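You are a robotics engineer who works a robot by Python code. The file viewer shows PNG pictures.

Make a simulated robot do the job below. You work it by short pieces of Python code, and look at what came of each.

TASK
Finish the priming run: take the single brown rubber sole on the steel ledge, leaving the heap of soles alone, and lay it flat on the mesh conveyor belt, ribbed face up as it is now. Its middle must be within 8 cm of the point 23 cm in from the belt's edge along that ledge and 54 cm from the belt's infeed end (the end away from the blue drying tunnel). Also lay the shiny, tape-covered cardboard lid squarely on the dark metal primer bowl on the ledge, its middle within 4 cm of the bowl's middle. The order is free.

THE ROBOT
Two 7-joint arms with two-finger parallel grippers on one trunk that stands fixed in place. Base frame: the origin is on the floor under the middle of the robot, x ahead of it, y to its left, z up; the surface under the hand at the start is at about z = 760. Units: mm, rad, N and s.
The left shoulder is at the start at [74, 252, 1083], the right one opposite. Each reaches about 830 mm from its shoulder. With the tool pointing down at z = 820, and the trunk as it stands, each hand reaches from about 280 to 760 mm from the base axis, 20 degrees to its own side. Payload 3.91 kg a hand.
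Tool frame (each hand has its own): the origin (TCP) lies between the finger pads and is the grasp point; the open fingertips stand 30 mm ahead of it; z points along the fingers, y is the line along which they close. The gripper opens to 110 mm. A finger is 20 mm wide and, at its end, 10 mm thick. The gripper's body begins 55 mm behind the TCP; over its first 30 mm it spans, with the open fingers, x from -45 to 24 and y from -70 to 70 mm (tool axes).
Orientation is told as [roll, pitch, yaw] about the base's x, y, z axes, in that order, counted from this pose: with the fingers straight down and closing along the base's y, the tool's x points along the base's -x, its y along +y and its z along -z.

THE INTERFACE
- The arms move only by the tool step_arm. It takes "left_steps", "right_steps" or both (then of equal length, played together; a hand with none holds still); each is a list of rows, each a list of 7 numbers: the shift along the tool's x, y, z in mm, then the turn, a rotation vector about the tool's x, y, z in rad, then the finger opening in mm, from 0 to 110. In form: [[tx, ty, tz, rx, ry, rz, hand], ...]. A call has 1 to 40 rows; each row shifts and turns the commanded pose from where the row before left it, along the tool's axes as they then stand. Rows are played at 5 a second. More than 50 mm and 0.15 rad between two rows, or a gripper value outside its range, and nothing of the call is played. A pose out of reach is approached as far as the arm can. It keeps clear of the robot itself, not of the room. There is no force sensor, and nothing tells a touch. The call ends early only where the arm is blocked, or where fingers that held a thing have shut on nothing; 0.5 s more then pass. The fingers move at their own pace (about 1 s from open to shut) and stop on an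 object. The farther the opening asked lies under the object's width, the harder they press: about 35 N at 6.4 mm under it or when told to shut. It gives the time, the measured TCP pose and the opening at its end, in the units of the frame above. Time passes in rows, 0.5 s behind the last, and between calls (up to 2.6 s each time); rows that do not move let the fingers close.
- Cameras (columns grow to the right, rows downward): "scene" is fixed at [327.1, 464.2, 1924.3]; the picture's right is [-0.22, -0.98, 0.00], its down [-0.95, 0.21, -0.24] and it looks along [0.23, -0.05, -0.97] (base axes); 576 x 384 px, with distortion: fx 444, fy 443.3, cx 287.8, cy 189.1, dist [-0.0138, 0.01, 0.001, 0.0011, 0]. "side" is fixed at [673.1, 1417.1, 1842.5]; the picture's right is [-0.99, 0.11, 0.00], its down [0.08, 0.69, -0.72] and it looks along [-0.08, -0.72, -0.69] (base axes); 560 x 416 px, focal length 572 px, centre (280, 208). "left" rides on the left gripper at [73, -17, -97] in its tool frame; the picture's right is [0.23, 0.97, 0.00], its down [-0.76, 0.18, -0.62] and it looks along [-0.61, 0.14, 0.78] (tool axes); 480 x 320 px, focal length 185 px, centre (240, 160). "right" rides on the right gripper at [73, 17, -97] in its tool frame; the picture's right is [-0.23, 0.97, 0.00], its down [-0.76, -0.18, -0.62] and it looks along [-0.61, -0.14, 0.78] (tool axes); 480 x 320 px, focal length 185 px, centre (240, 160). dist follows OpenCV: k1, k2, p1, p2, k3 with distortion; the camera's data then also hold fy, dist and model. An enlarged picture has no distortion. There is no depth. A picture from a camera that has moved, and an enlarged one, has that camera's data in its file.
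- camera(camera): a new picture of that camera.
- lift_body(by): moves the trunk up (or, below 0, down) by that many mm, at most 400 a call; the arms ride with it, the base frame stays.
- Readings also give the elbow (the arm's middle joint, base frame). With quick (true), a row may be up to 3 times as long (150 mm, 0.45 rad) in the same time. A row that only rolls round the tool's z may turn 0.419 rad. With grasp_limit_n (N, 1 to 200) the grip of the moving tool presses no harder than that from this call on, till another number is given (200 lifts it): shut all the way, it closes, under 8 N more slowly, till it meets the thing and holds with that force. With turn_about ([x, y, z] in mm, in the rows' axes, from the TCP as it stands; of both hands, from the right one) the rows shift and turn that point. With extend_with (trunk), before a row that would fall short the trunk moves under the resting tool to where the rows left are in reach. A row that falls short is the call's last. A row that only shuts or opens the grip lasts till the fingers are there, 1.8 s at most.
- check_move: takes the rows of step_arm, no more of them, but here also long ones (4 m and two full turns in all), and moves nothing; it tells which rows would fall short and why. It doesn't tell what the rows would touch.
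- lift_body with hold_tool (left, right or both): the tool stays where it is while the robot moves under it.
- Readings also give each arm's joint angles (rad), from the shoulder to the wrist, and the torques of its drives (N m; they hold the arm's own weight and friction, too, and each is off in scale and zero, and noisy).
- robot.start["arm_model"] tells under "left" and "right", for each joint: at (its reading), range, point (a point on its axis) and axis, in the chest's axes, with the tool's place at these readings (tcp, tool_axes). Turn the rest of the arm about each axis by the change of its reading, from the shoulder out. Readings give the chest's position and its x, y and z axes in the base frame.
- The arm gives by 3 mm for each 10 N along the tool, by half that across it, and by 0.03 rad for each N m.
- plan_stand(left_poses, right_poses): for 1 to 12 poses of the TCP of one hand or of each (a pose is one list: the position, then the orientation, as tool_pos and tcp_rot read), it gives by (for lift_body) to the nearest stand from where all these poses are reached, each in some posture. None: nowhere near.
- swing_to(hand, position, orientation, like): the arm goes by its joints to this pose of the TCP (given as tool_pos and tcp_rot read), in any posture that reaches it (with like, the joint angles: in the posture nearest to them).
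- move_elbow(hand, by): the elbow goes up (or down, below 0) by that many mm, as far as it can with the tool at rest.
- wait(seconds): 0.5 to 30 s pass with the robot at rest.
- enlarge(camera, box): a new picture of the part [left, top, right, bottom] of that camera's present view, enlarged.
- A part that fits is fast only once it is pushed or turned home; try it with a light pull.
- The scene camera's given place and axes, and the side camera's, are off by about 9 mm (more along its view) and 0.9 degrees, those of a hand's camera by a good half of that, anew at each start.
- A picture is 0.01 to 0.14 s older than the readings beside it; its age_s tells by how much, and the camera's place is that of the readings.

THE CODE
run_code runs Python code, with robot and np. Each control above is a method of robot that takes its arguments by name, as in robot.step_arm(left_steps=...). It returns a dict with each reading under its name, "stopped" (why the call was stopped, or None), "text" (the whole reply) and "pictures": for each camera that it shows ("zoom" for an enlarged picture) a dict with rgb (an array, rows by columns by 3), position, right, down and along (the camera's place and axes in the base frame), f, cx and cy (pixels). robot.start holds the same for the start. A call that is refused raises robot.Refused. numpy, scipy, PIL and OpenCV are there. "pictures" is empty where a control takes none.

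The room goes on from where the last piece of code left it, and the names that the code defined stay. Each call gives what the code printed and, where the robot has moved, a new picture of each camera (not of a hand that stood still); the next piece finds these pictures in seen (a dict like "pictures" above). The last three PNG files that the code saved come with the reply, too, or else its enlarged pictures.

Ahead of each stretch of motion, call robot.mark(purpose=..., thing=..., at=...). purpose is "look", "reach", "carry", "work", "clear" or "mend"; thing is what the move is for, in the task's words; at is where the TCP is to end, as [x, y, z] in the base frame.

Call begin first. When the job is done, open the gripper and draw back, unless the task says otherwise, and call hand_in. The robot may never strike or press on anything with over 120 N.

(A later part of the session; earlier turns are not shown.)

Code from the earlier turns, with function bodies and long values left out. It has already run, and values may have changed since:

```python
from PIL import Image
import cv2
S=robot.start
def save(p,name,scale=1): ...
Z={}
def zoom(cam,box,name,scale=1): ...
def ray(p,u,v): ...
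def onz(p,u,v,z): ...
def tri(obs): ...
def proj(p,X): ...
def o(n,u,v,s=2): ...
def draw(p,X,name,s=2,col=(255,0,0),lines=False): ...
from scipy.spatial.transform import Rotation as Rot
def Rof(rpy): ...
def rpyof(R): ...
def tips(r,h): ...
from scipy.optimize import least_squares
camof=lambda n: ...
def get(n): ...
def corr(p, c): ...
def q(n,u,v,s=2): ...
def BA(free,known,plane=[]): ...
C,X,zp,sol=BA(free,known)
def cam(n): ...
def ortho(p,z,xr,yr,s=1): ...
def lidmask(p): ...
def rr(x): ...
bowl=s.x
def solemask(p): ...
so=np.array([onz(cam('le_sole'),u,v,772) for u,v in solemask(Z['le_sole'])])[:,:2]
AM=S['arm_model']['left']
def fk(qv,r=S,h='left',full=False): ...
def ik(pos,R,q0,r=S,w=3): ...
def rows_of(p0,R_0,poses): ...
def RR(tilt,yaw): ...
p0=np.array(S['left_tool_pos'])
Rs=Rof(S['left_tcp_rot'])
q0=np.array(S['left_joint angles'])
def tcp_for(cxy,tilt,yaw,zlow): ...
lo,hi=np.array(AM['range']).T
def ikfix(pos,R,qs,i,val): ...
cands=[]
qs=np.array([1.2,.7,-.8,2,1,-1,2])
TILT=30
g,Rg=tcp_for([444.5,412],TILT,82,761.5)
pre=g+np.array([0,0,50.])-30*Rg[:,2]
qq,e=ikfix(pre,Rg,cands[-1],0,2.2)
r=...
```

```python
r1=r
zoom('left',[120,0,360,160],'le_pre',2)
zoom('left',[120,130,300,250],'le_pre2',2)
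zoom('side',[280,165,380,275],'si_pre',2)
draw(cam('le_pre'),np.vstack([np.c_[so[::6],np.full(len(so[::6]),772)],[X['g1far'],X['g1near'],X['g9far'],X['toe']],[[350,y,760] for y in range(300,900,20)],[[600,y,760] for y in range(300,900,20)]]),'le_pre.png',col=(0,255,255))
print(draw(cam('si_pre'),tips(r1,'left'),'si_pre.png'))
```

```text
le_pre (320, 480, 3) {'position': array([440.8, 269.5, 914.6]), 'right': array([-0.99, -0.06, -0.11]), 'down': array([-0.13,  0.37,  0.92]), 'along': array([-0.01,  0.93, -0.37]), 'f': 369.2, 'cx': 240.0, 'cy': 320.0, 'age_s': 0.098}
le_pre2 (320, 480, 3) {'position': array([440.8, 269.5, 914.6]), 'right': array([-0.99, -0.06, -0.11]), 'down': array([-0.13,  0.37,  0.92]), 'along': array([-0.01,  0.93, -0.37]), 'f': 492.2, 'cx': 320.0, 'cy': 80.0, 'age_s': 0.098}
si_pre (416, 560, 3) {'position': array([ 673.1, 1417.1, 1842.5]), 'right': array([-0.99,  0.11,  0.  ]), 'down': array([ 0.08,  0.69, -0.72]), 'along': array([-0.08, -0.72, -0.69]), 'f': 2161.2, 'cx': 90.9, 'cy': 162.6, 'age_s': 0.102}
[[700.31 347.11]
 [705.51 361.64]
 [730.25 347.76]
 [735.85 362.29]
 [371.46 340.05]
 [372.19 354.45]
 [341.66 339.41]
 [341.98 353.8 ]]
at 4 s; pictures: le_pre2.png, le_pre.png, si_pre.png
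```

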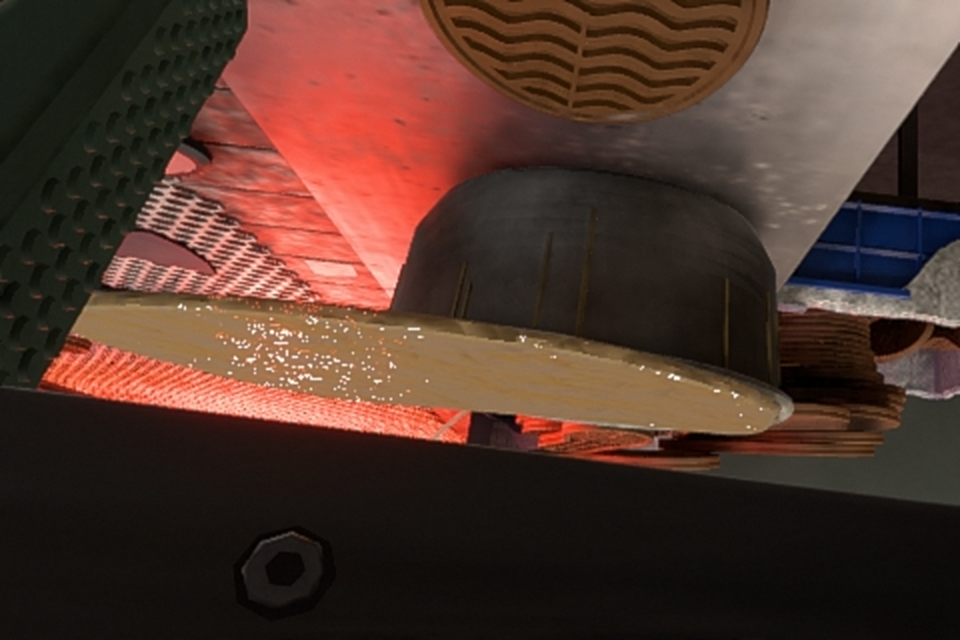

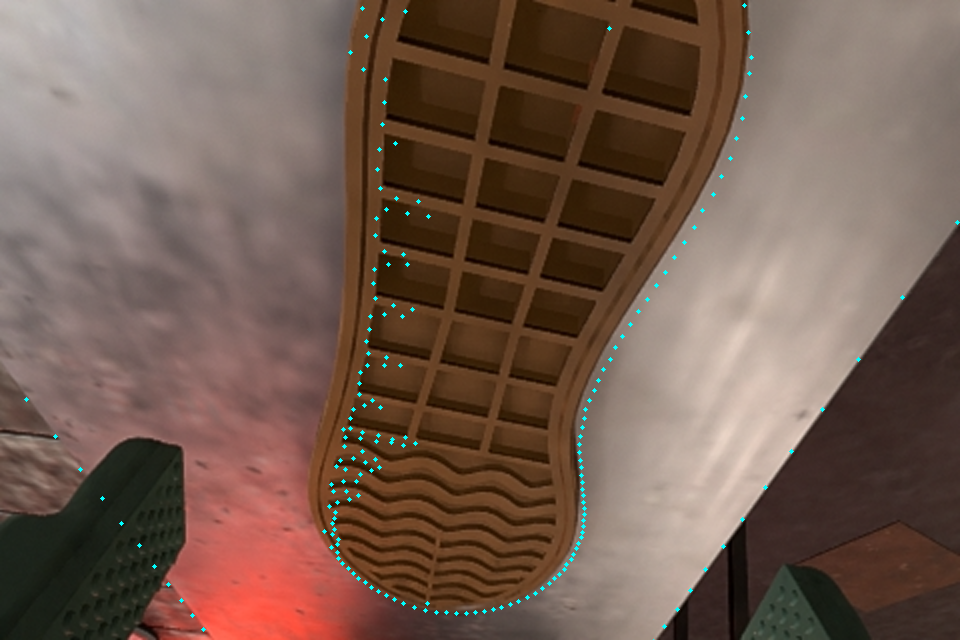

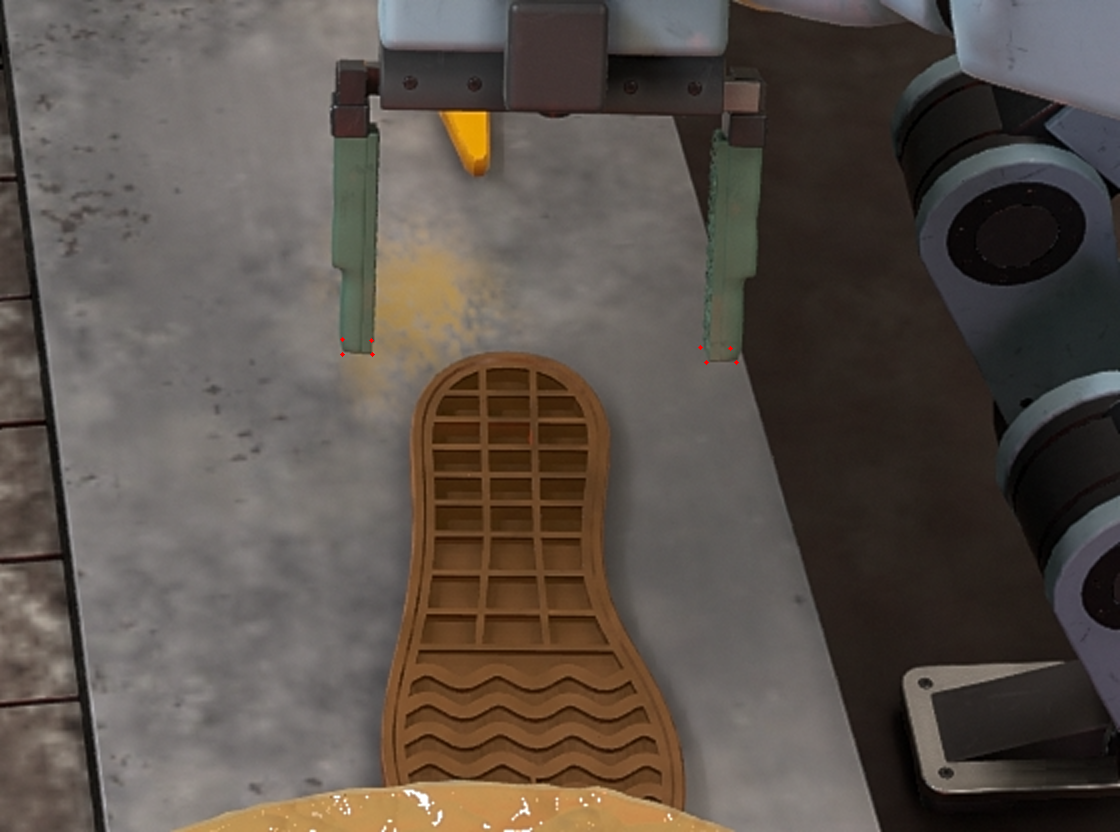

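```python
def T3(*a): return tri([(cam(n),u/2,v/2) for n,u,v in a])
print(T3(('le_pre',612,24),('le_sole',167,211),('si_pre',533,394),('sc_sole',549,431)))
print(T3(('le_pre',447,312),('le_sole',366,333),('si_pre',486,535)))
print(T3(('le_pre',521,328),('le_sole',381,288),('si_pre',537,535)))
for u,v in [(348,100),(346,200),(345,260),(342,310),(335,360),(322,420),(309,490)]: print('far',onz(cam('le_pre'),u/2,v/2,771))
for u,v in [(742,100),(700,200),(660,260),(628,310),(598,360),(577,420),(581,490)]: print('near',onz(cam('le_pre'),u/2,v/2,771))
def pose(r): return np.array(r['left_tool_pos']),Rof(r['left_tcp_rot'])
def slerp(Ra,Rb,s): return Ra@Rot.from_rotvec(Rot.from_matrix(Ra.T@Rb).as_rotvec()*s).as_matrix()
def bez(ctrl,s):
    c=[np.array(a,float) for a in ctrl]
    while len(c)>1: c=[a*(1-s)+b*s for a,b in zip(c,c[1:])]
    return c[0]
pc,Rc=pose(r1)
for xx,yaw in ((790,0),(800,0),(810,0),(800,-10)):
    pl,Rp=tcp_for([xx,255],TILT,yaw,761.5)
    poses=[(g,Rg,90),(g+[0,0,60],Rg,50),(pl+[0,0,40],Rp,50),(pl,Rp,50)]
    print(xx,robot.check_move(left_steps=rows_of(pc,Rc,poses))['text'])
zoom('scene',[200,70,380,190],'sc_belt',2)
zoom('side',[100,190,270,320],'si_belt',2)
rows=[]
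for z in (755,760):
    rows.append(np.hstack([ortho(cam(n),z,(620,980),(200,600),1.5) for n in('sc_belt','si_belt')]))
Image.fromarray(np.vstack(rows)).save('o.png')
for z in np.arange(748,768,1.):
    a,b=[cv2.cvtColor(ortho(cam(n),z,(680,900),(220,440),1.5),cv2.COLOR_RGB2GRAY).astype('f') for n in('sc_belt','si_belt')]
    a2,b2=[cv2.cvtColor(ortho(cam(n),z,(510,590),(120,440),1.5),cv2.COLOR_RGB2GRAY).astype('f') for n in('sc_sole','si_sole')]
    hp=lambda a:(a-cv2.GaussianBlur(a,(0,0),8)).ravel()
    print(z,round(np.corrcoef(hp(a),hp(b))[0,1],2),round(np.corrcoef(hp(a2),hp(b2))[0,1],2))
```

```text
(array([431.2 , 345.99, 771.74]), [0.4, 0.6, 0.1, 0.7])
(array([457.9 , 411.62, 770.21]), [0.7, 0.7, 0.7])
(array([440.41, 413.89, 770.71]), [1.8, 1.4, 0.8])
far [476.04 363.32 771.  ]
far [478.81 383.61 771.  ]
far [480.82 398.72 771.  ]
far [483.35 413.65 771.  ]
far [487.43 431.43 771.  ]
far [494.86 457.76 771.  ]
far [505.42 497.81 771.  ]
near [405.89 355.13 771.  ]
near [407.01 374.18 771.  ]
near [410.95 388.78 771.  ]
near [414.52 403.12 771.  ]
near [418.25 419.96 771.  ]
near [419.5  443.89 771.  ]
near [412.23 478.09 771.  ]
790 every row is in reach
800 every row is in reach
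810 every row is in reach
800 every row is in reach
sc_belt (384, 576, 3) {'position': array([ 327.1,  464.2, 1924.3]), 'right': array([-0.22, -0.98,  0.  ]), 'down': array([-0.95,  0.21, -0.24]), 'along': array([ 0.23, -0.05, -0.97]), 'f': 1414.8, 'cx': 281.2, 'cy': 381.0, 'age_s': 0.093}
si_belt (416, 560, 3) {'position': array([ 673.1, 1417.1, 1842.5]), 'right': array([-0.99,  0.11,  0.  ]), 'down': array([ 0.08,  0.69, -0.72]), 'along': array([-0.08, -0.72, -0.69]), 'f': 1828.7, 'cx': 584.0, 'cy': 57.6, 'age_s': 0.102}
748.0 -0.05 -0.02
749.0 0.07 -0.02
750.0 0.24 -0.02
751.0 0.42 -0.02
752.0 0.59 -0.02
753.0 0.7 -0.0
754.0 0.66 0.01
755.0 0.51 0.04
756.0 0.35 0.1
757.0 0.19 0.21
758.0 0.03 0.38
759.0 -0.08 0.62
760.0 -0.14 0.83
761.0 -0.17 0.9
762.0 -0.19 0.76
763.0 -0.2 0.52
764.0 -0.2 0.3
765.0 -0.19 0.16
766.0 -0.17 0.08
767.0 -0.13 0.05
at 4 s; pictures: scene, side, sc_belt.png, si_belt.png, o.png
```

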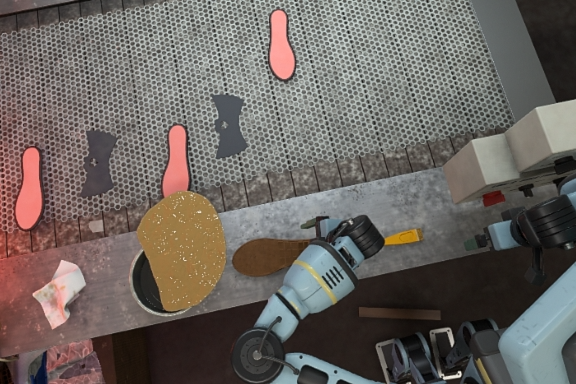

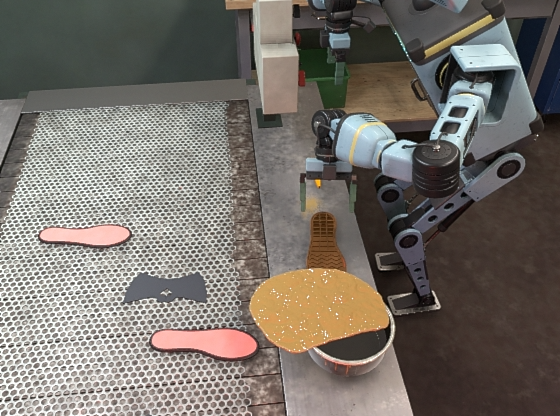

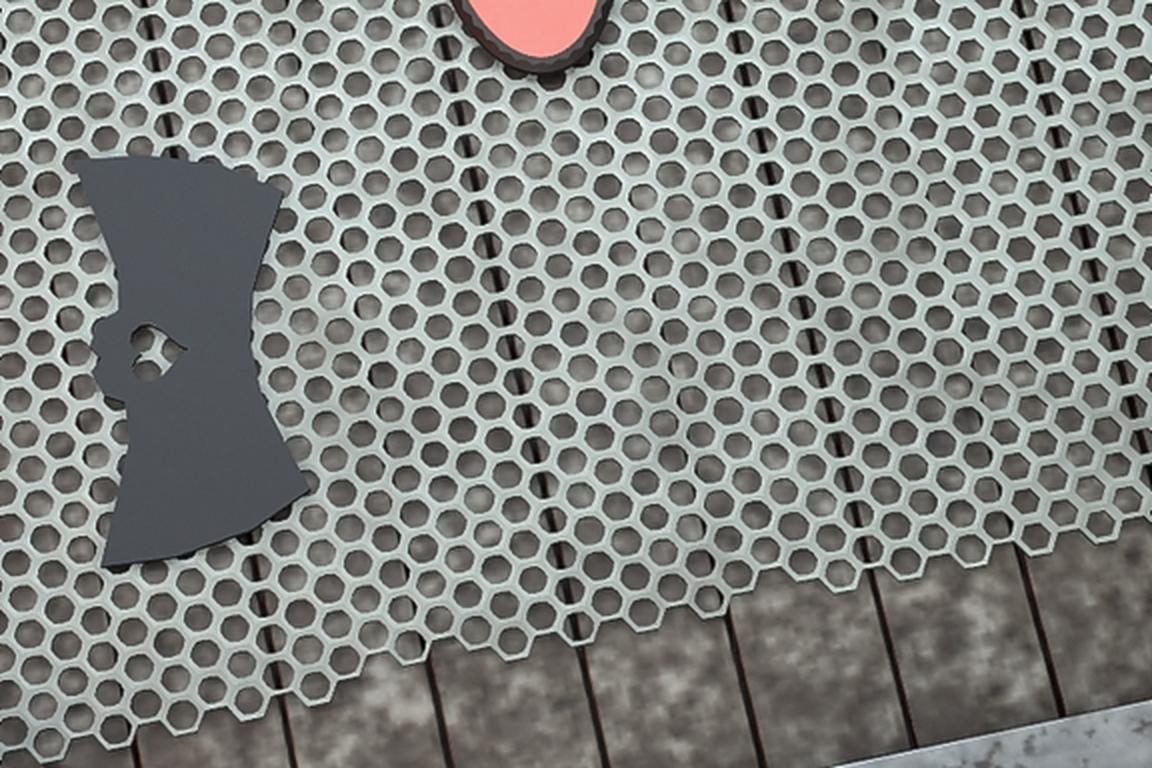

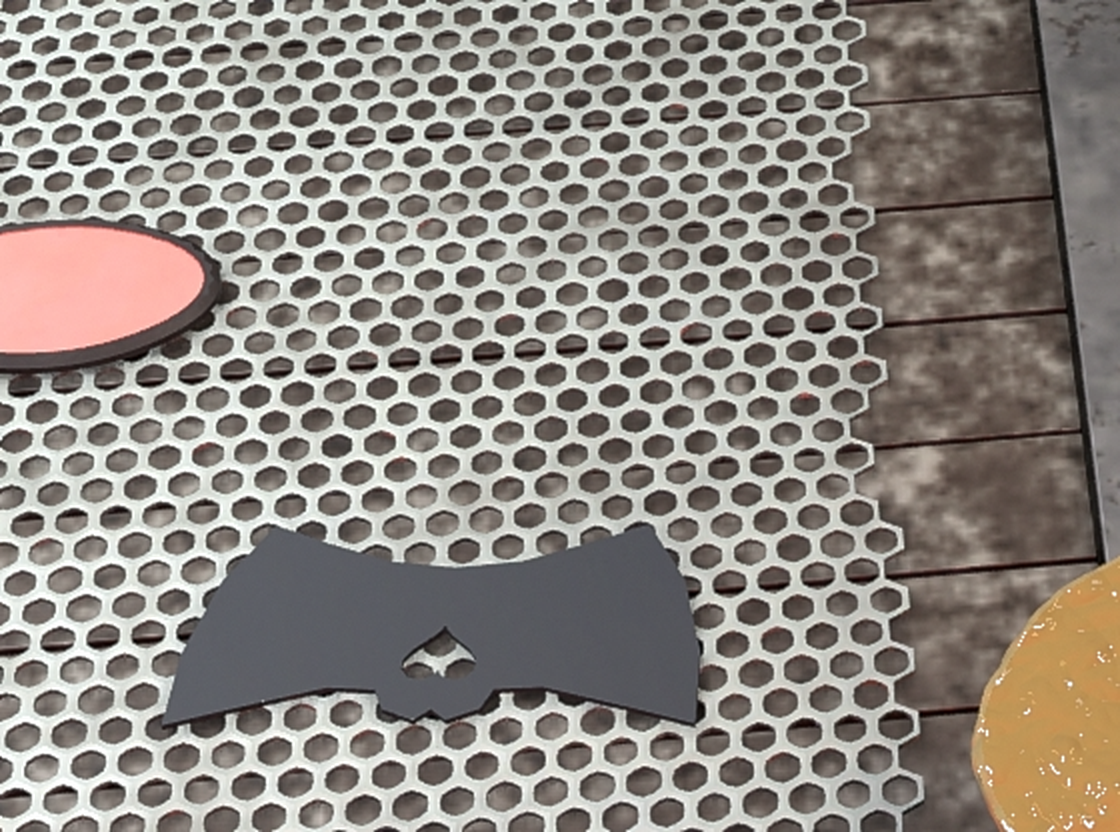

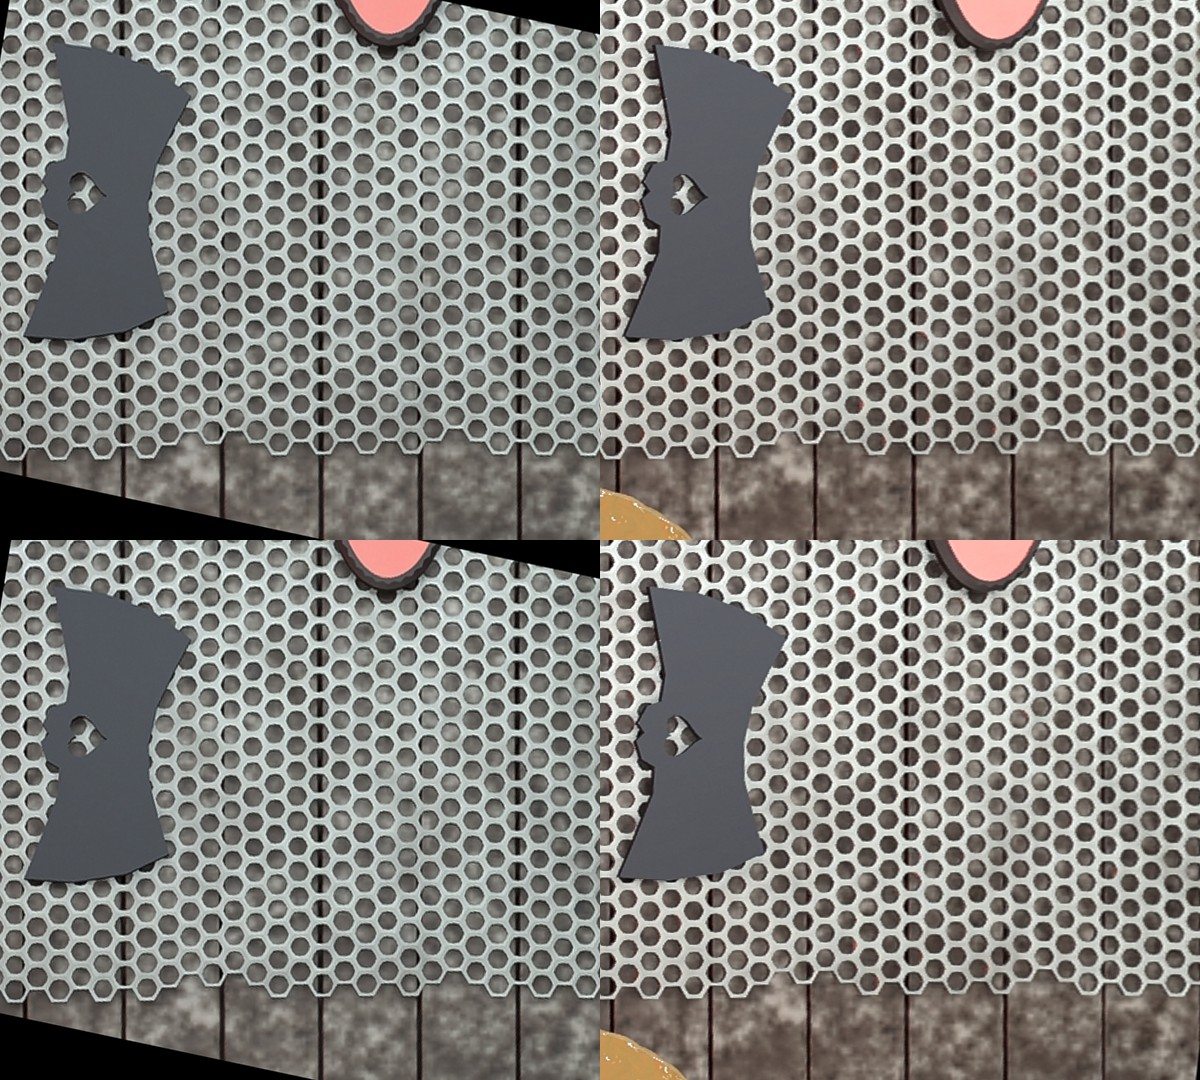

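```python
for TILT in (25,27,30):
    g,Rg=tcp_for([450.5,417],TILT,79,761.3)
    pl,Rp=tcp_for([810,252],TILT,-3,754)
    t=robot.check_move(left_steps=rows_of(pc,Rc,[(g,Rg,90),(g+[0,0,60],Rg,50),(pl+[0,0,40],Rp,50),(pl,Rp,50)]))['text']
    print(TILT,t)
    if t.startswith('every'): break
N=9
poses=[]
for i in range(1,N+1):
    s=i/N; e=s*s*(3-2*s)*.5+.5*(1-(1-s)**2)
    poses.append((bez([pc,g+[0,0,40],g],e),slerp(Rc,Rg,min(1,e*1.3)),110-22*min(1,s*1.5)))
robot.mark(purpose='reach',thing='brown rubber sole',at=[float(v) for v in g])
r=robot.step_arm(left_steps=rows_of(pre,RR(30,82),poses))
cmd=(g.copy(),Rg.copy())
print(g,rpyof(Rg));print(r['text'])
zoom('left',[100,60,380,240],'le_g',2)
zoom('side',[285,200,365,270],'si_g',2)
```

```text
25 left hand would fall short: row 3, 4 (row 3: the arm is stretched; short by 7.0 mm and 0.017 rad; the last pose is in reach with the trunk moved by -50.0 mm; with extend_with the robot looks for a place from which the rows are in reach)
27 left hand would fall short: row 4 (row 4: the arm is stretched; short by 30.0 mm and 0.0 rad; the last pose is in reach with the trunk moved by -50.0 mm; with extend_with the robot looks for a place from which the rows are in reach)
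30 every row is in reach
[447.64 402.28 792.28] [ 0.   -0.52  1.38]
time_s: 6.3
left_tool_pos: [447.4, 402.5, 792.1]
left_tcp_rot: [0.004, -0.524, 1.381]
left_finger_gap: 87.8
left_joint angles: [1.993, 1.105, -1.841, 2.054, 0.988, -1.656, 2.412]
left_joint torques: [13.61, 3.13, 6.99, 0.33, -0.37, -0.52, -0.17]
left_elbow: [249.7, 536.9, 1054.3]
right_tool_pos: [365.6, 14.3, 1038.2]
right_tcp_rot: [0.002, 0.001, -0.003]
right_finger_gap: 110.2
right_joint angles: [2.365, 0.195, -1.368, 1.904, -1.25, 1.719, -1.381]
right_joint torques: [14.48, 1.75, 7.5, -1.8, -0.11, 0.13, -0.01]
right_elbow: [395.1, -289.2, 1171.1]
left joints allow a turn about the tool's z of: [5.585, -0.698]
trunk travel left (down, up): [-347.0, 167.0]
chest position: [56.6, -0.7, 1094.8]
chest axes: [[0.858, 0.0, -0.5137], [0.0, 1.0, 0.0], [0.5137, 0.0, 0.858]]
le_g (320, 480, 3) {'position': array([443. , 289.3, 839.9]), 'right': array([-0.99, -0.01, -0.11]), 'down': array([-0.11,  0.37,  0.92]), 'along': array([ 0.03,  0.93, -0.37]), 'f': 316.4, 'cx': 240.0, 'cy': 177.1, 'age_s': 0.11}
si_g (416, 560, 3) {'position': array([ 673.1, 1417.1, 1842.5]), 'right': array([-0.99,  0.11,  0.  ]), 'down': array([ 0.08,  0.69, -0.72]), 'along': array([-0.08, -0.72, -0.69]), 'f': 3396.2, 'cx': 12.6, 'cy': 47.5, 'age_s': 0.114}
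at 6 s; pictures: scene, left, side, le_g.png, si_g.png
```

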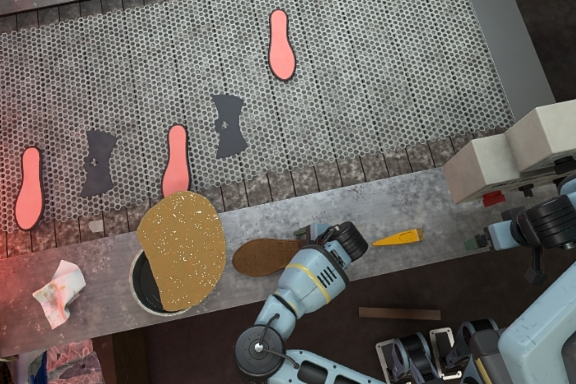

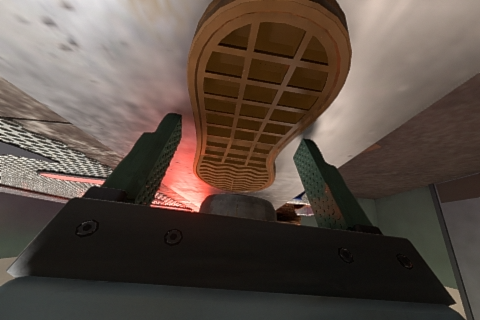

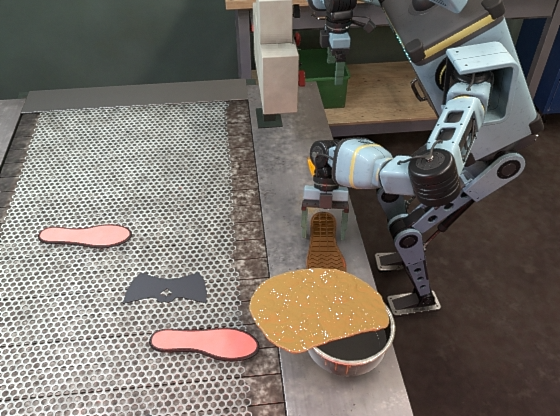

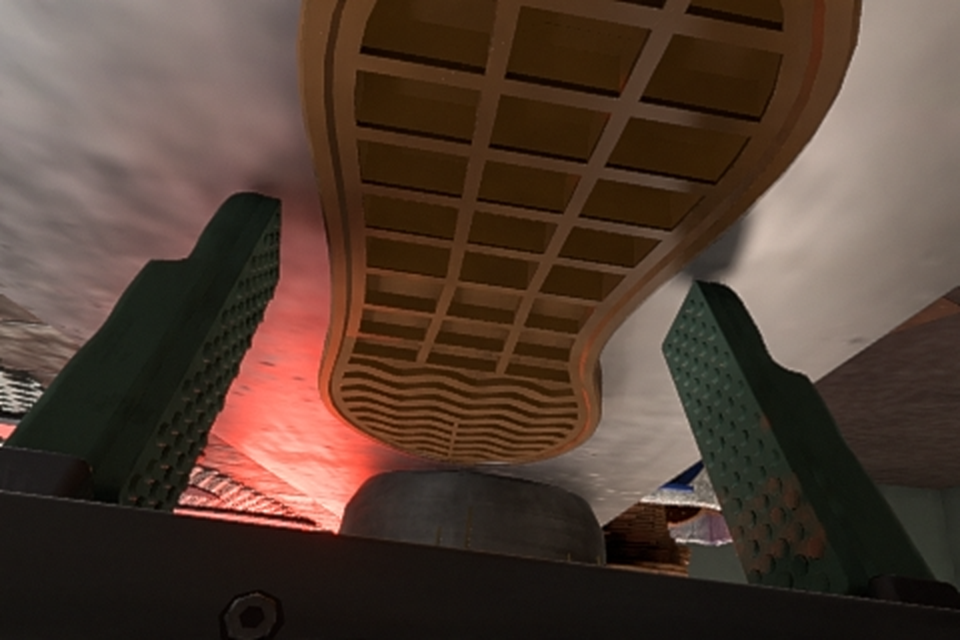

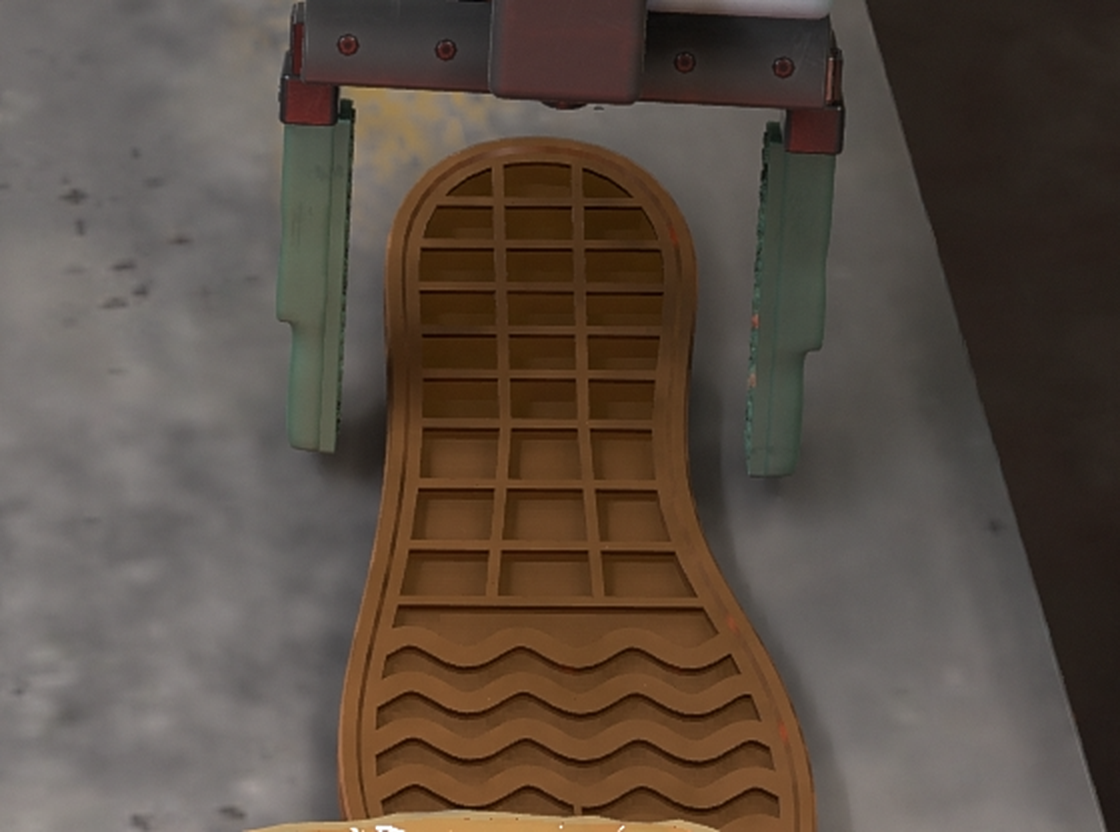

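```python
r=robot.step_arm(left_steps=[[0,0,0,0,0,0,50]])
print(r['left_finger_gap'],r['stopped'],r['left_tool_pos'])
zoom('left',[100,60,380,240],'le_g0',2)
if 58<r['left_finger_gap']<72:
    pl,Rp=tcp_for([803,252],TILT,-4,754)
    robot.mark(purpose='carry',thing='brown rubber sole',at=[float(v) for v in pl])
    poses=[(g+np.array(d),Rg,50) for d in ([0,0,4.],[0,-1,13],[2,-5,25],[6,-11,36],[11,-17,43])]
    r=robot.step_arm(left_steps=rows_of(*cmd,poses));cmd=poses[-1][:2]
    print(r['text'])
    zoom('left',[100,60,380,240],'le_g1',2)
```

```text
69.1 None [447.4, 402.5, 792.3]
le_g0 (320, 480, 3) {'position': array([442.9, 289.3, 840.1]), 'right': array([-0.99, -0.01, -0.11]), 'down': array([-0.11,  0.37,  0.92]), 'along': array([ 0.03,  0.93, -0.37]), 'f': 316.4, 'cx': 240.0, 'cy': 177.1, 'age_s': 0.092}
time_s: 8.2
left_tool_pos: [457.4, 385.2, 837.3]
left_tcp_rot: [0.005, -0.522, 1.379]
left_finger_gap: 69.0
left_joint angles: [2.054, 1.075, -1.768, 2.072, 1.079, -1.758, 2.396]
left_joint torques: [14.06, 1.85, 7.4, -0.39, -0.56, -0.58, -0.1]
left_elbow: [257.9, 529.3, 1064.9]
right_tool_pos: [365.7, 14.4, 1038.2]
right_tcp_rot: [0.002, 0.001, -0.003]
right_finger_gap: 110.2
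right_joint angles: [2.365, 0.195, -1.368, 1.904, -1.25, 1.719, -1.381]
right_joint torques: [14.74, 2.3, 7.64, -1.9, -0.12, 0.08, -0.02]
right_elbow: [395.1, -289.2, 1171.1]
left joints allow a turn about the tool's z of: [5.585, -0.698]
trunk travel left (down, up): [-347.0, 167.0]
chest position: [56.6, -0.7, 1094.8]
chest axes: [[0.858, 0.0, -0.5137], [0.0, 1.0, 0.0], [0.5137, 0.0, 0.858]]
le_g1 (320, 480, 3) {'position': array([453.7, 272.3, 884.3]), 'right': array([-0.99, -0.01, -0.11]), 'down': array([-0.11,  0.38,  0.92]), 'along': array([ 0.03,  0.93, -0.38]), 'f': 316.4, 'cx': 240.0, 'cy': 177.1, 'age_s': 0.09}
at 8 s; pictures: scene, left, side, le_g0.png, le_g1.png
```

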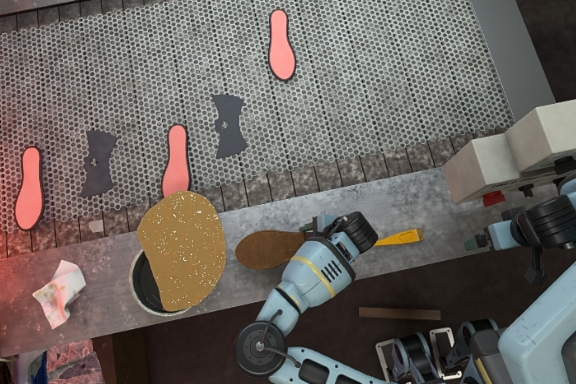

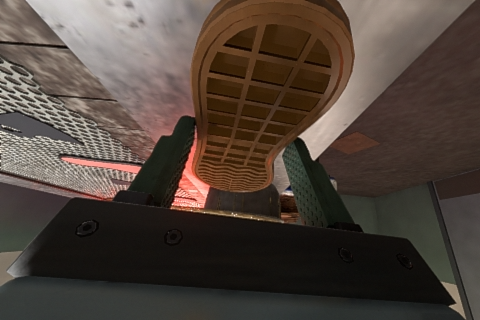

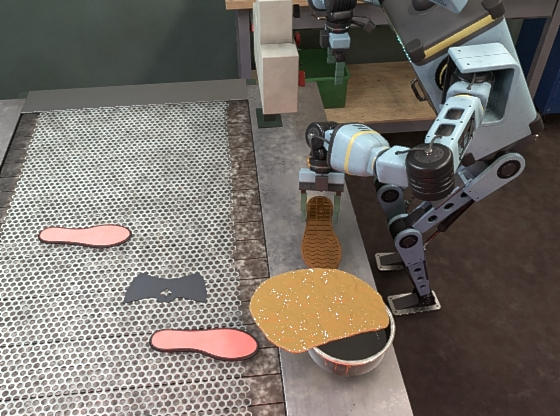

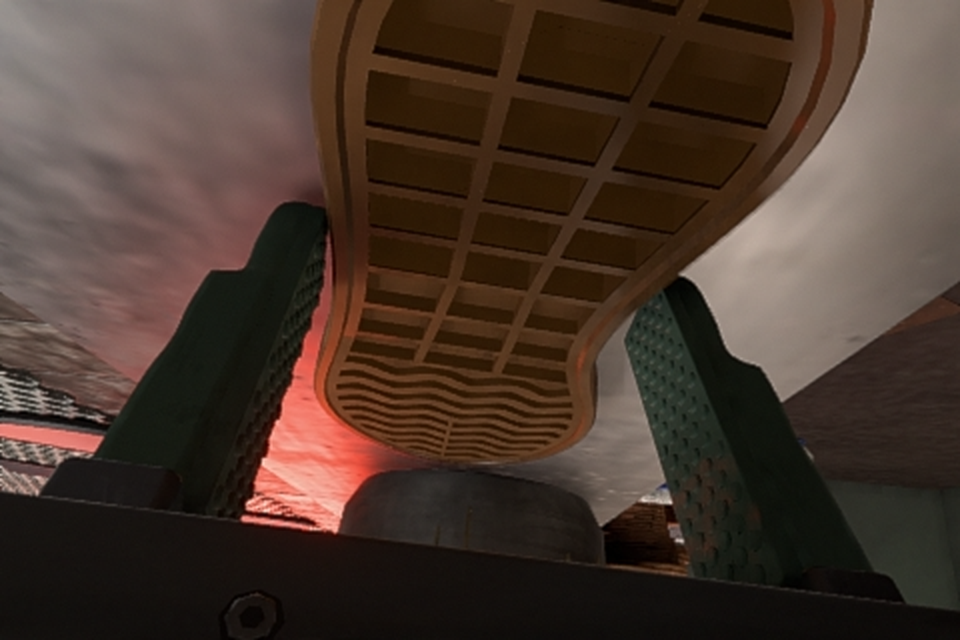

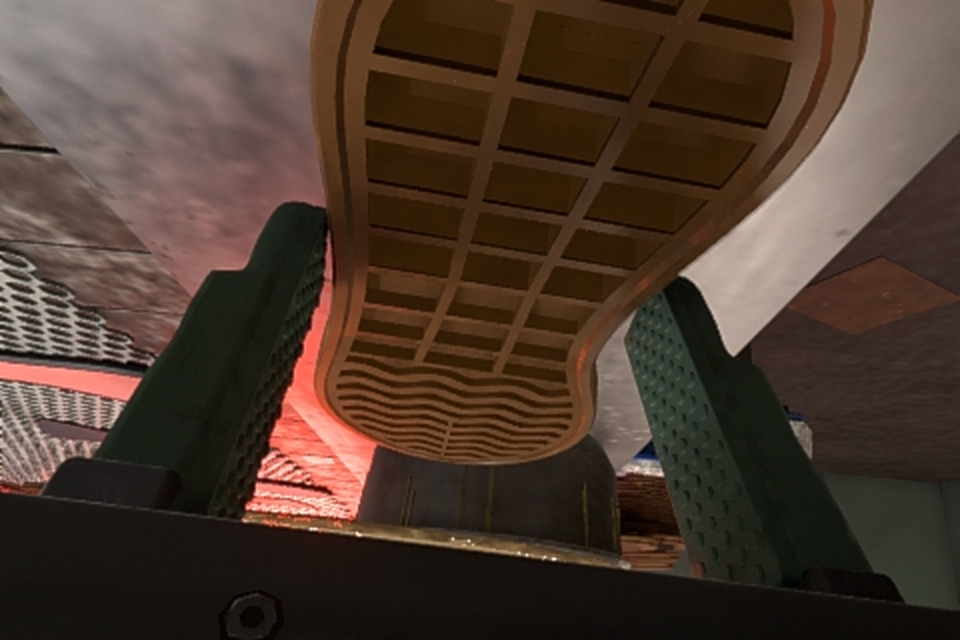

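```python
pl,Rp=tcp_for([803,252],TILT,-4,754.6)
a=cmd[0]
ctrl=[a,a+[40,-40,20],np.array([pl[0]-60,pl[1]+5,850]),np.array([pl[0],pl[1],835]),pl]
ss=np.linspace(0,1,400);PP=np.array([bez(ctrl,s) for s in ss]);L=np.r_[0,np.cumsum(np.linalg.norm(np.diff(PP,axis=0),axis=1))];L/=L[-1]
N=24;poses=[]
for i in range(1,N+1):
    s=i/N; e=1-(1-s)**3*(1+3*s) ; e=.5*e+.5*s*s*(3-2*s)
    poses.append((bez(ctrl,np.interp(e,L,ss)),RR(TILT,79-83*min(1,e/0.93)),50))
rows=rows_of(*cmd,poses)
print(np.linalg.norm(np.array(rows)[:,:3],axis=1),np.linalg.norm(np.array(rows)[:,3:6],axis=1))
t=robot.check_move(left_steps=rows)['text'];print(t)
if t.startswith('every'):
    robot.mark(purpose='carry',thing='brown rubber sole',at=[float(v) for v in pl])
    r=robot.step_arm(left_steps=rows);cmd=poses[-1][:2]
    print(pl,r['text'])
    zoom('left',[100,0,380,200],'le_p',2)
    zoom('side',[100,160,240,260],'si_p',2)
    zoom('scene',[270,40,420,180],'sc_p',2)
```

```text
[ 2.85  8.02 12.42 16.1  19.1  21.45 23.19 24.38 25.05 25.24 24.99 24.35
 23.36 22.05 20.48 18.67 16.68 14.54 12.28  9.98  7.68  5.39  3.16  1.02] [0.01 0.03 0.05 0.07 0.08 0.09 0.09 0.1  0.1  0.1  0.1  0.1  0.1  0.09
 0.08 0.08 0.07 0.06 0.05 0.   0.   0.   0.   0.  ]
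every row is in reach
[788.04 253.05 785.58] time_s: 13.3
left_tool_pos: [787.7, 252.7, 784.3]
left_tcp_rot: [0.003, -0.524, -0.067]
left_finger_gap: 69.0
left_joint angles: [1.904, 0.265, -1.599, 0.532, 1.398, -0.85, 0.272]
left_joint torques: [24.81, 2.53, 3.8, -0.35, -0.24, 0.69, -0.06]
left_elbow: [395.7, 312.1, 1015.1]
right_tool_pos: [365.7, 14.4, 1038.2]
right_tcp_rot: [0.002, 0.001, -0.003]
right_finger_gap: 110.2
right_joint angles: [2.363, 0.195, -1.368, 1.904, -1.251, 1.717, -1.381]
right_joint torques: [14.96, 2.23, 7.14, -2.3, -0.16, 0.1, 0.06]
right_elbow: [395.1, -289.2, 1171.1]
left joints allow a turn about the tool's z of: [3.142, -2.793]
trunk travel left (down, up): [-347.0, 167.0]
chest position: [56.6, -0.6, 1095.0]
chest axes: [[0.8581, 0.0, -0.5135], [0.0, 1.0, -0.0001], [0.5135, 0.0, 0.8581]]
le_p (320, 480, 3) {'position': array([675. , 242.7, 833.1]), 'right': array([-0.13,  0.98, -0.11]), 'down': array([0.36, 0.15, 0.92]), 'along': array([ 0.92,  0.08, -0.37]), 'f': 295.3, 'cx': 240.0, 'cy': 256.0, 'age_s': 0.112}
si_p (416, 560, 3) {'position': array([ 673.1, 1417.1, 1842.5]), 'right': array([-0.99,  0.11,  0.  ]), 'down': array([ 0.08,  0.69, -0.72]), 'along': array([-0.08, -0.72, -0.69]), 'f': 2285.9, 'cx': 720.0, 'cy': 200.0, 'age_s': 0.083}
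sc_p (384, 576, 3) {'position': array([ 327.1,  464.2, 1924.3]), 'right': array([-0.22, -0.98,  0.  ]), 'down': array([-0.95,  0.21, -0.24]), 'along': array([ 0.23, -0.05, -0.97]), 'f': 1211.4, 'cx': 131.7, 'cy': 408.7, 'age_s': 0.107}
at 13 s; pictures: scene, left, side, le_p.png, si_p.png, sc_p.png
```

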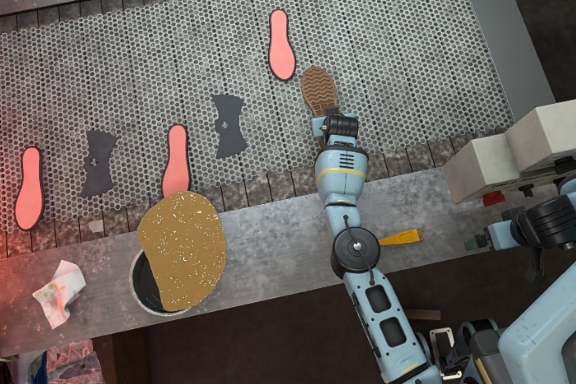

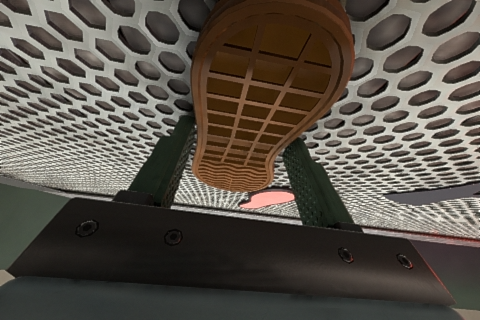

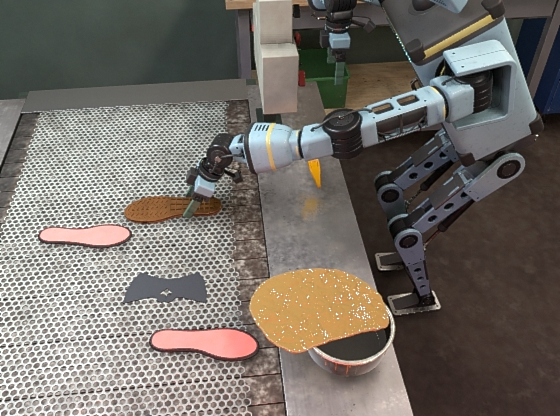

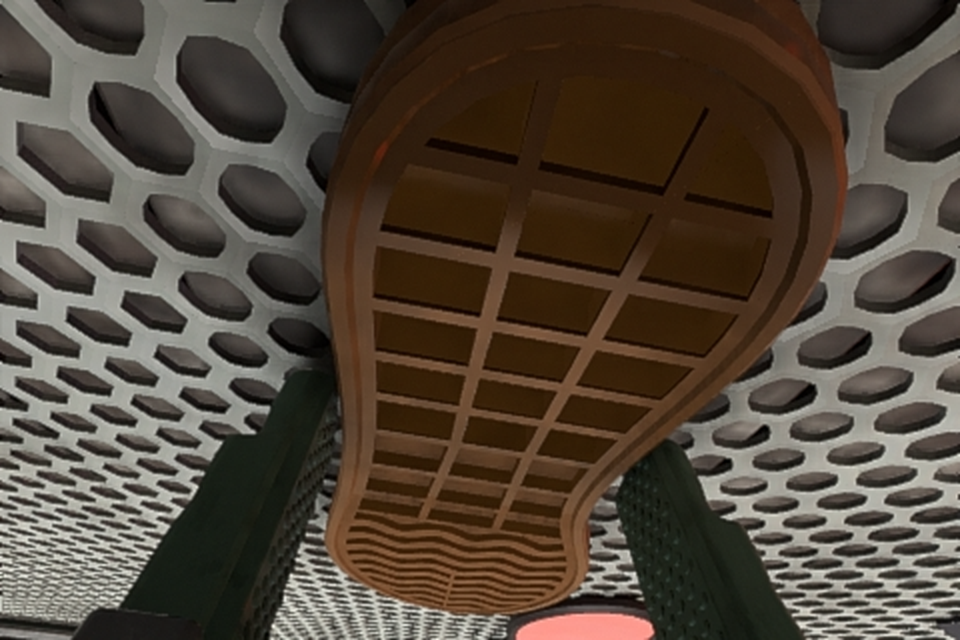

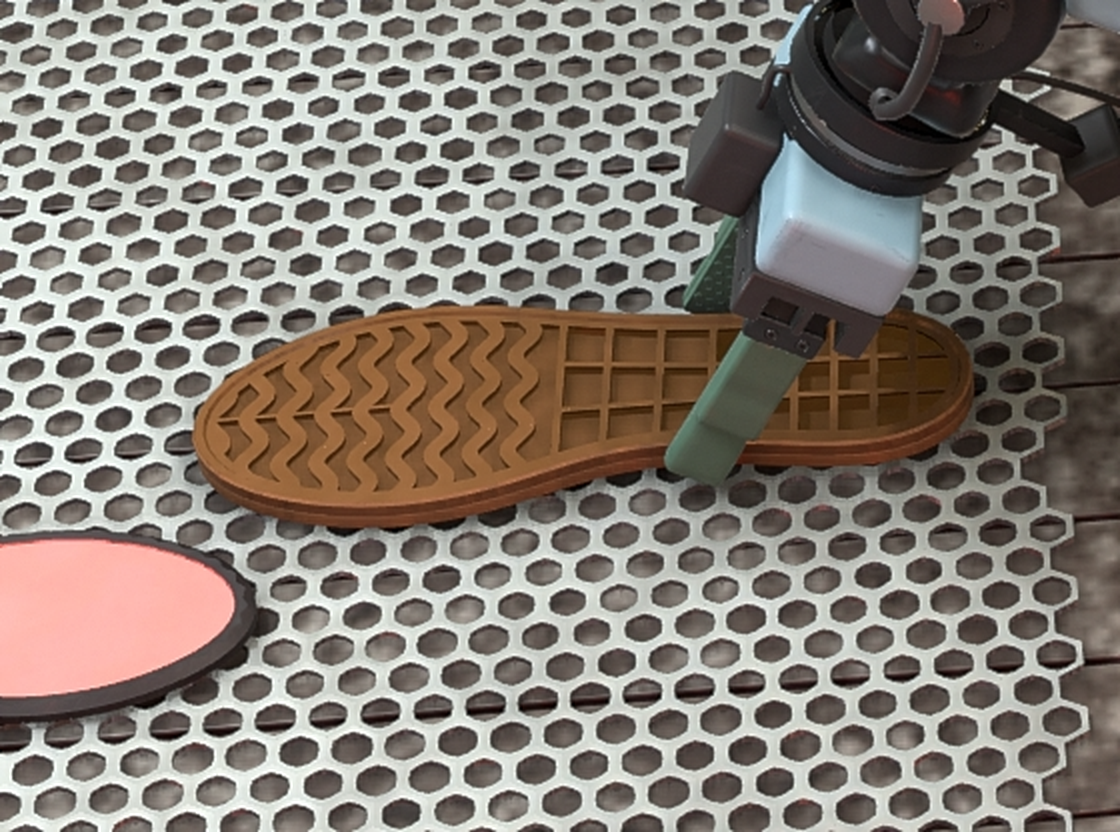

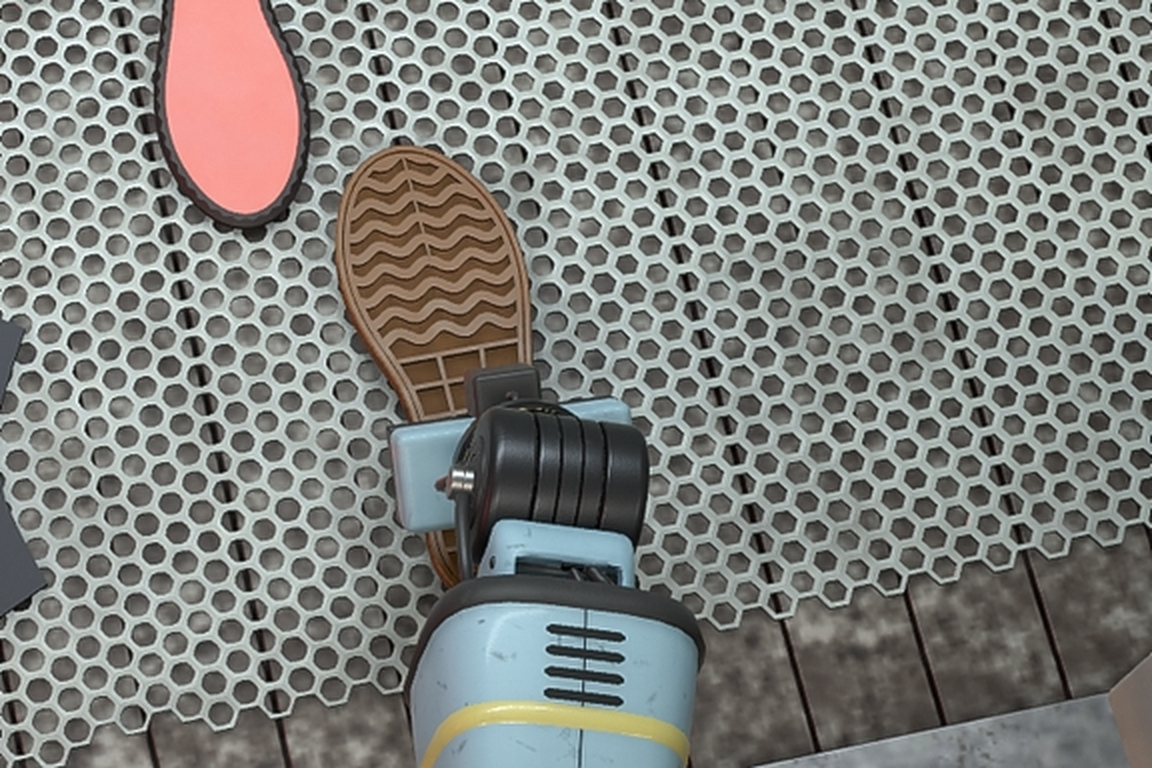

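```python
print(T3(('sc_p',405,158),('si_p',219,422)),T3(('sc_p',437,353),('si_p',558,409)))
print([onz(cam('si_p'),u/2,v/2,764) for u,v in((193,432),(973,372))])
from scipy.spatial import ConvexHull
ct=np.array([onz(cam('sc_lid'),u,v,851) for u,v in lidmask(Z['sc_lid'])])[:,:2]
M=cv2.moments(ct.astype('f'));lc=np.array([M['m10'],M['m01']])/M['m00']
D=bowl[:2]-lc;u_=D/np.linalg.norm(D);print(lc,D,np.linalg.norm(D))
H=ConvexHull(ct).equations
def section(p,R,gap,sy,z=848):
    out=[]
    for x in(10,-10):
        for y in np.linspace(0,11,4):
            a=p+R@np.array([x,sy*(gap/2+y),0]);out.append((a+R[:,2]*(z-a[2])/R[2,2])[:2])
    return np.array(out)
def travel(pts):
    for t in np.arange(0,100,.25):
        dd=((pts+t*u_)@H[:,:2].T+H[:,2]);k=dd.max(1).argmin()
        if dd.max(1)[k]<0: return t,pts[k]+t*u_,np.degrees(np.arccos(-H[dd[k].argmax(),:2]@u_))
GAP=60
for yaw in(-45,-50,-55):
  for off in(0,5,10):
    Rl=Rof([np.radians(14),0,np.radians(yaw)]);n_=np.array([u_[1],-u_[0]])
    p=np.r_[lc-u_*160+off*n_,855]
    a=travel(section(p,Rl,GAP,1));b=travel(section(p,Rl,GAP,-1))
    print(yaw,off,p,'far',a[0],a[1],round((a[1]-lc)@n_),round(a[2]),'near',b[0],b[1],round((b[1]-lc)@n_),round(b[2]),'r',round(np.linalg.norm(b[1]-lc)))
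print(Rl[:,2])
pc,Rc=pose(r)
print(robot.check_move(left_steps=rows_of(*cmd,[(pl+[-25,0,50],Rp,88),(p,Rl,60),(p+np.r_[u_*100,0],Rl,60)]))['text'])
print(ik(p,Rl,np.array(r['left_joint angles'])))
```

```text
(array([965.63, 255.33, 765.07]), [1.6, 1.6]) (array([850.35, 264.3 , 767.51]), [1.2, 1.2])
[array([972.74, 259.45, 764.  ]), array([708.3 , 258.25, 764.  ])]
[513.39 689.45] [-59.31  47.33] 75.88028387030957
-45 0 [638.45 589.65 855.  ] far 21.25 [637.87 633.07] 34 3 near 32.75 [585.15 596.52] -28 33 r 117
-45 5 [641.57 593.56 855.  ] far 22.0 [640.4  637.45] 39 13 near 29.5 [590.81 598.4 ] -23 33 r 120
-45 10 [644.69 597.47 855.  ] far 23.0 [642.74 641.98] 44 13 near 26.5 [596.28 600.44] -18 33 r 122
-50 0 [638.45 589.65 855.  ] far 24.25 [638.09 633.43] 34 3 near 29.5 [586.62 596.96] -27 33 r 118
-50 5 [641.57 593.56 855.  ] far 25.0 [640.62 637.81] 39 13 near 26.5 [592.08 599.  ] -22 33 r 120
-50 10 [644.69 597.47 855.  ] far 26.25 [642.77 642.5 ] 44 13 near 23.25 [597.74 600.88] -17 33 r 122
-55 0 [638.45 589.65 855.  ] far 27.25 [638.17 633.58] 34 3 near 26.5 [588.11 597.64] -25 33 r 118
-55 5 [641.57 593.56 855.  ] far 28.0 [640.71 637.95] 39 13 near 23.25 [593.77 599.52] -20 33 r 121
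-55 10 [644.69 597.47 855.  ] far 29.25 [642.85 642.64] 44 13 near 20.0 [599.42 601.4 ] -15 21 r 123
[ 0.2   0.14 -0.97]
every row is in reach
(array([ 2.04,  0.87, -1.61,  0.69,  1.51, -1.26, -1.12]), np.float64(0.08018498014877205))
at 13 s; pictures: scene, side
```

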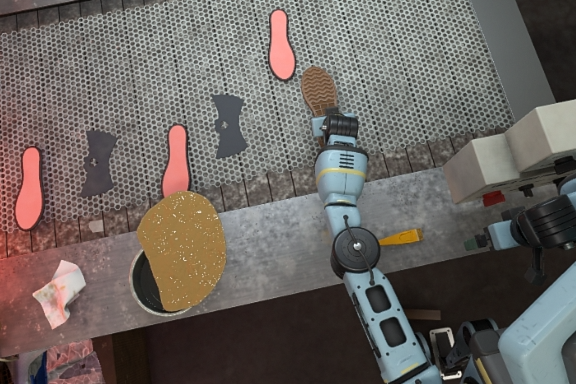

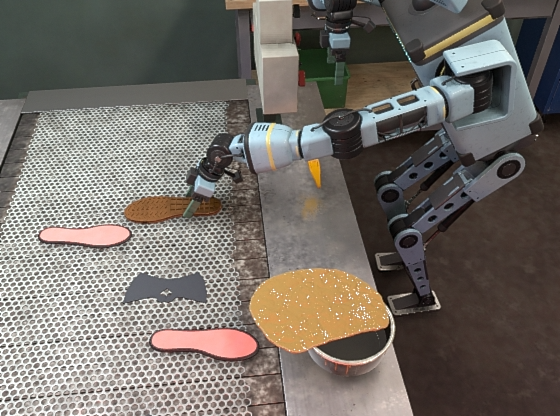

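```python
Rl=Rof([np.radians(14),0,np.radians(-52)]);pp=np.r_[lc-u_*160+3*n_,854]
print(travel(section(pp,Rl,GAP,1)),travel(section(pp,Rl,GAP,-1)))
up=pl+np.array([-20,2,40.])
A=[(pl,Rp,90)]+[(pl+(up-pl)*s,Rp,90) for s in(.15,.5,1)]
ctrl=[up,up+[-25,15,45],pp+np.r_[-u_*70,8],pp]
PP=np.array([bez(ctrl,s) for s in ss]);L=np.r_[0,np.cumsum(np.linalg.norm(np.diff(PP,axis=0),axis=1))];L/=L[-1]
N=16;B=[]
for i in range(1,N+1):
    s=i/N;e=.65*s*s*(3-2*s)+.35*(1-(1-s)**2)
    B.append((bez(ctrl,np.interp(e,L,ss)),slerp(Rp,Rl,e),90-30*min(1,max(0,(i-3)/6))))
t=robot.check_move(left_steps=rows_of(*cmd,A+B))['text'];print(t)
if t.startswith('every'):
    robot.mark(purpose='clear',thing='brown rubber sole',at=[float(v) for v in up])
    r=robot.step_arm(left_steps=rows_of(*cmd,A));cmd=A[-1][:2];print(r['stopped'],r['left_tool_pos'],r['left_finger_gap'])
    if r['stopped'] is None:
        robot.mark(purpose='reach',thing='cardboard lid',at=[float(v) for v in pp])
        r=robot.step_arm(left_steps=rows_of(*cmd,B));cmd=B[-1][:2];print(pp,r['text'])
        zoom('side',[190,235,410,395],'si_l1',2)
        draw(cam('si_l1'),np.vstack([tips(r,'left'),np.c_[ct[::10],np.full(len(ct[::10]),851)]]),'si_l1.png',col=(0,255,255))
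        zoom('left',[90,0,390,200],'le_l1',2)
        draw(cam('le_l1'),np.vstack([tips(r,'left'),np.c_[ct[::4],np.full(len(ct[::4]),851)]]),'le_l1.png',col=(0,255,255))
```

```text
(np.float64(25.5), array([639.78, 635.74]), np.float64(13.018296104628272)) (np.float64(26.5), array([590.27, 598.29]), np.float64(32.68668466141665))
every row is in reach
None [767.0, 254.8, 827.0] 89.7
[640.32 592.   854.  ] time_s: 18.5
left_tool_pos: [639.2, 592.3, 853.2]
left_tcp_rot: [0.244, -0.004, -0.906]
left_finger_gap: 60.0
left_joint angles: [2.066, 0.892, -1.665, 0.757, 1.522, -1.251, -1.018]
left_joint torques: [18.06, 1.95, 5.21, -1.16, -0.09, 0.19, -0.17]
left_elbow: [306.4, 490.5, 1066.7]
right_tool_pos: [365.5, 14.4, 1038.3]
right_tcp_rot: [0.002, -0.001, -0.003]
right_finger_gap: 110.2
right_joint angles: [2.365, 0.195, -1.367, 1.904, -1.25, 1.719, -1.381]
right_joint torques: [14.9, 1.57, 7.15, -2.0, -0.1, -0.01, 0.0]
right_elbow: [396.0, -289.8, 1170.3]
left joints allow a turn about the tool's z of: [1.92, -4.014]
trunk travel left (down, up): [-347.0, 167.0]
chest position: [56.7, -0.3, 1094.2]
chest axes: [[0.8579, 0.0, -0.5138], [0.0, 1.0, 0.0], [0.5138, 0.0, 0.8579]]
si_l1 (416, 560, 3) {'position': array([ 673.1, 1417.1, 1842.5]), 'right': array([-0.99,  0.11,  0.  ]), 'down': array([ 0.08,  0.69, -0.72]), 'along': array([-0.08, -0.72, -0.69]), 'f': 1454.7, 'cx': 229.1, 'cy': -64.4, 'age_s': 0.089}
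le_l1 (320, 480, 3) {'position': array([563. , 624.6, 944.7]), 'right': array([0.6 , 0.76, 0.23]), 'down': array([ 0.48, -0.58,  0.65]), 'along': array([ 0.63, -0.28, -0.72]), 'f': 295.3, 'cx': 240.0, 'cy': 256.0, 'age_s': 0.085}
at 18 s; pictures: scene, left, side, si_l1.png, le_l1.png
```

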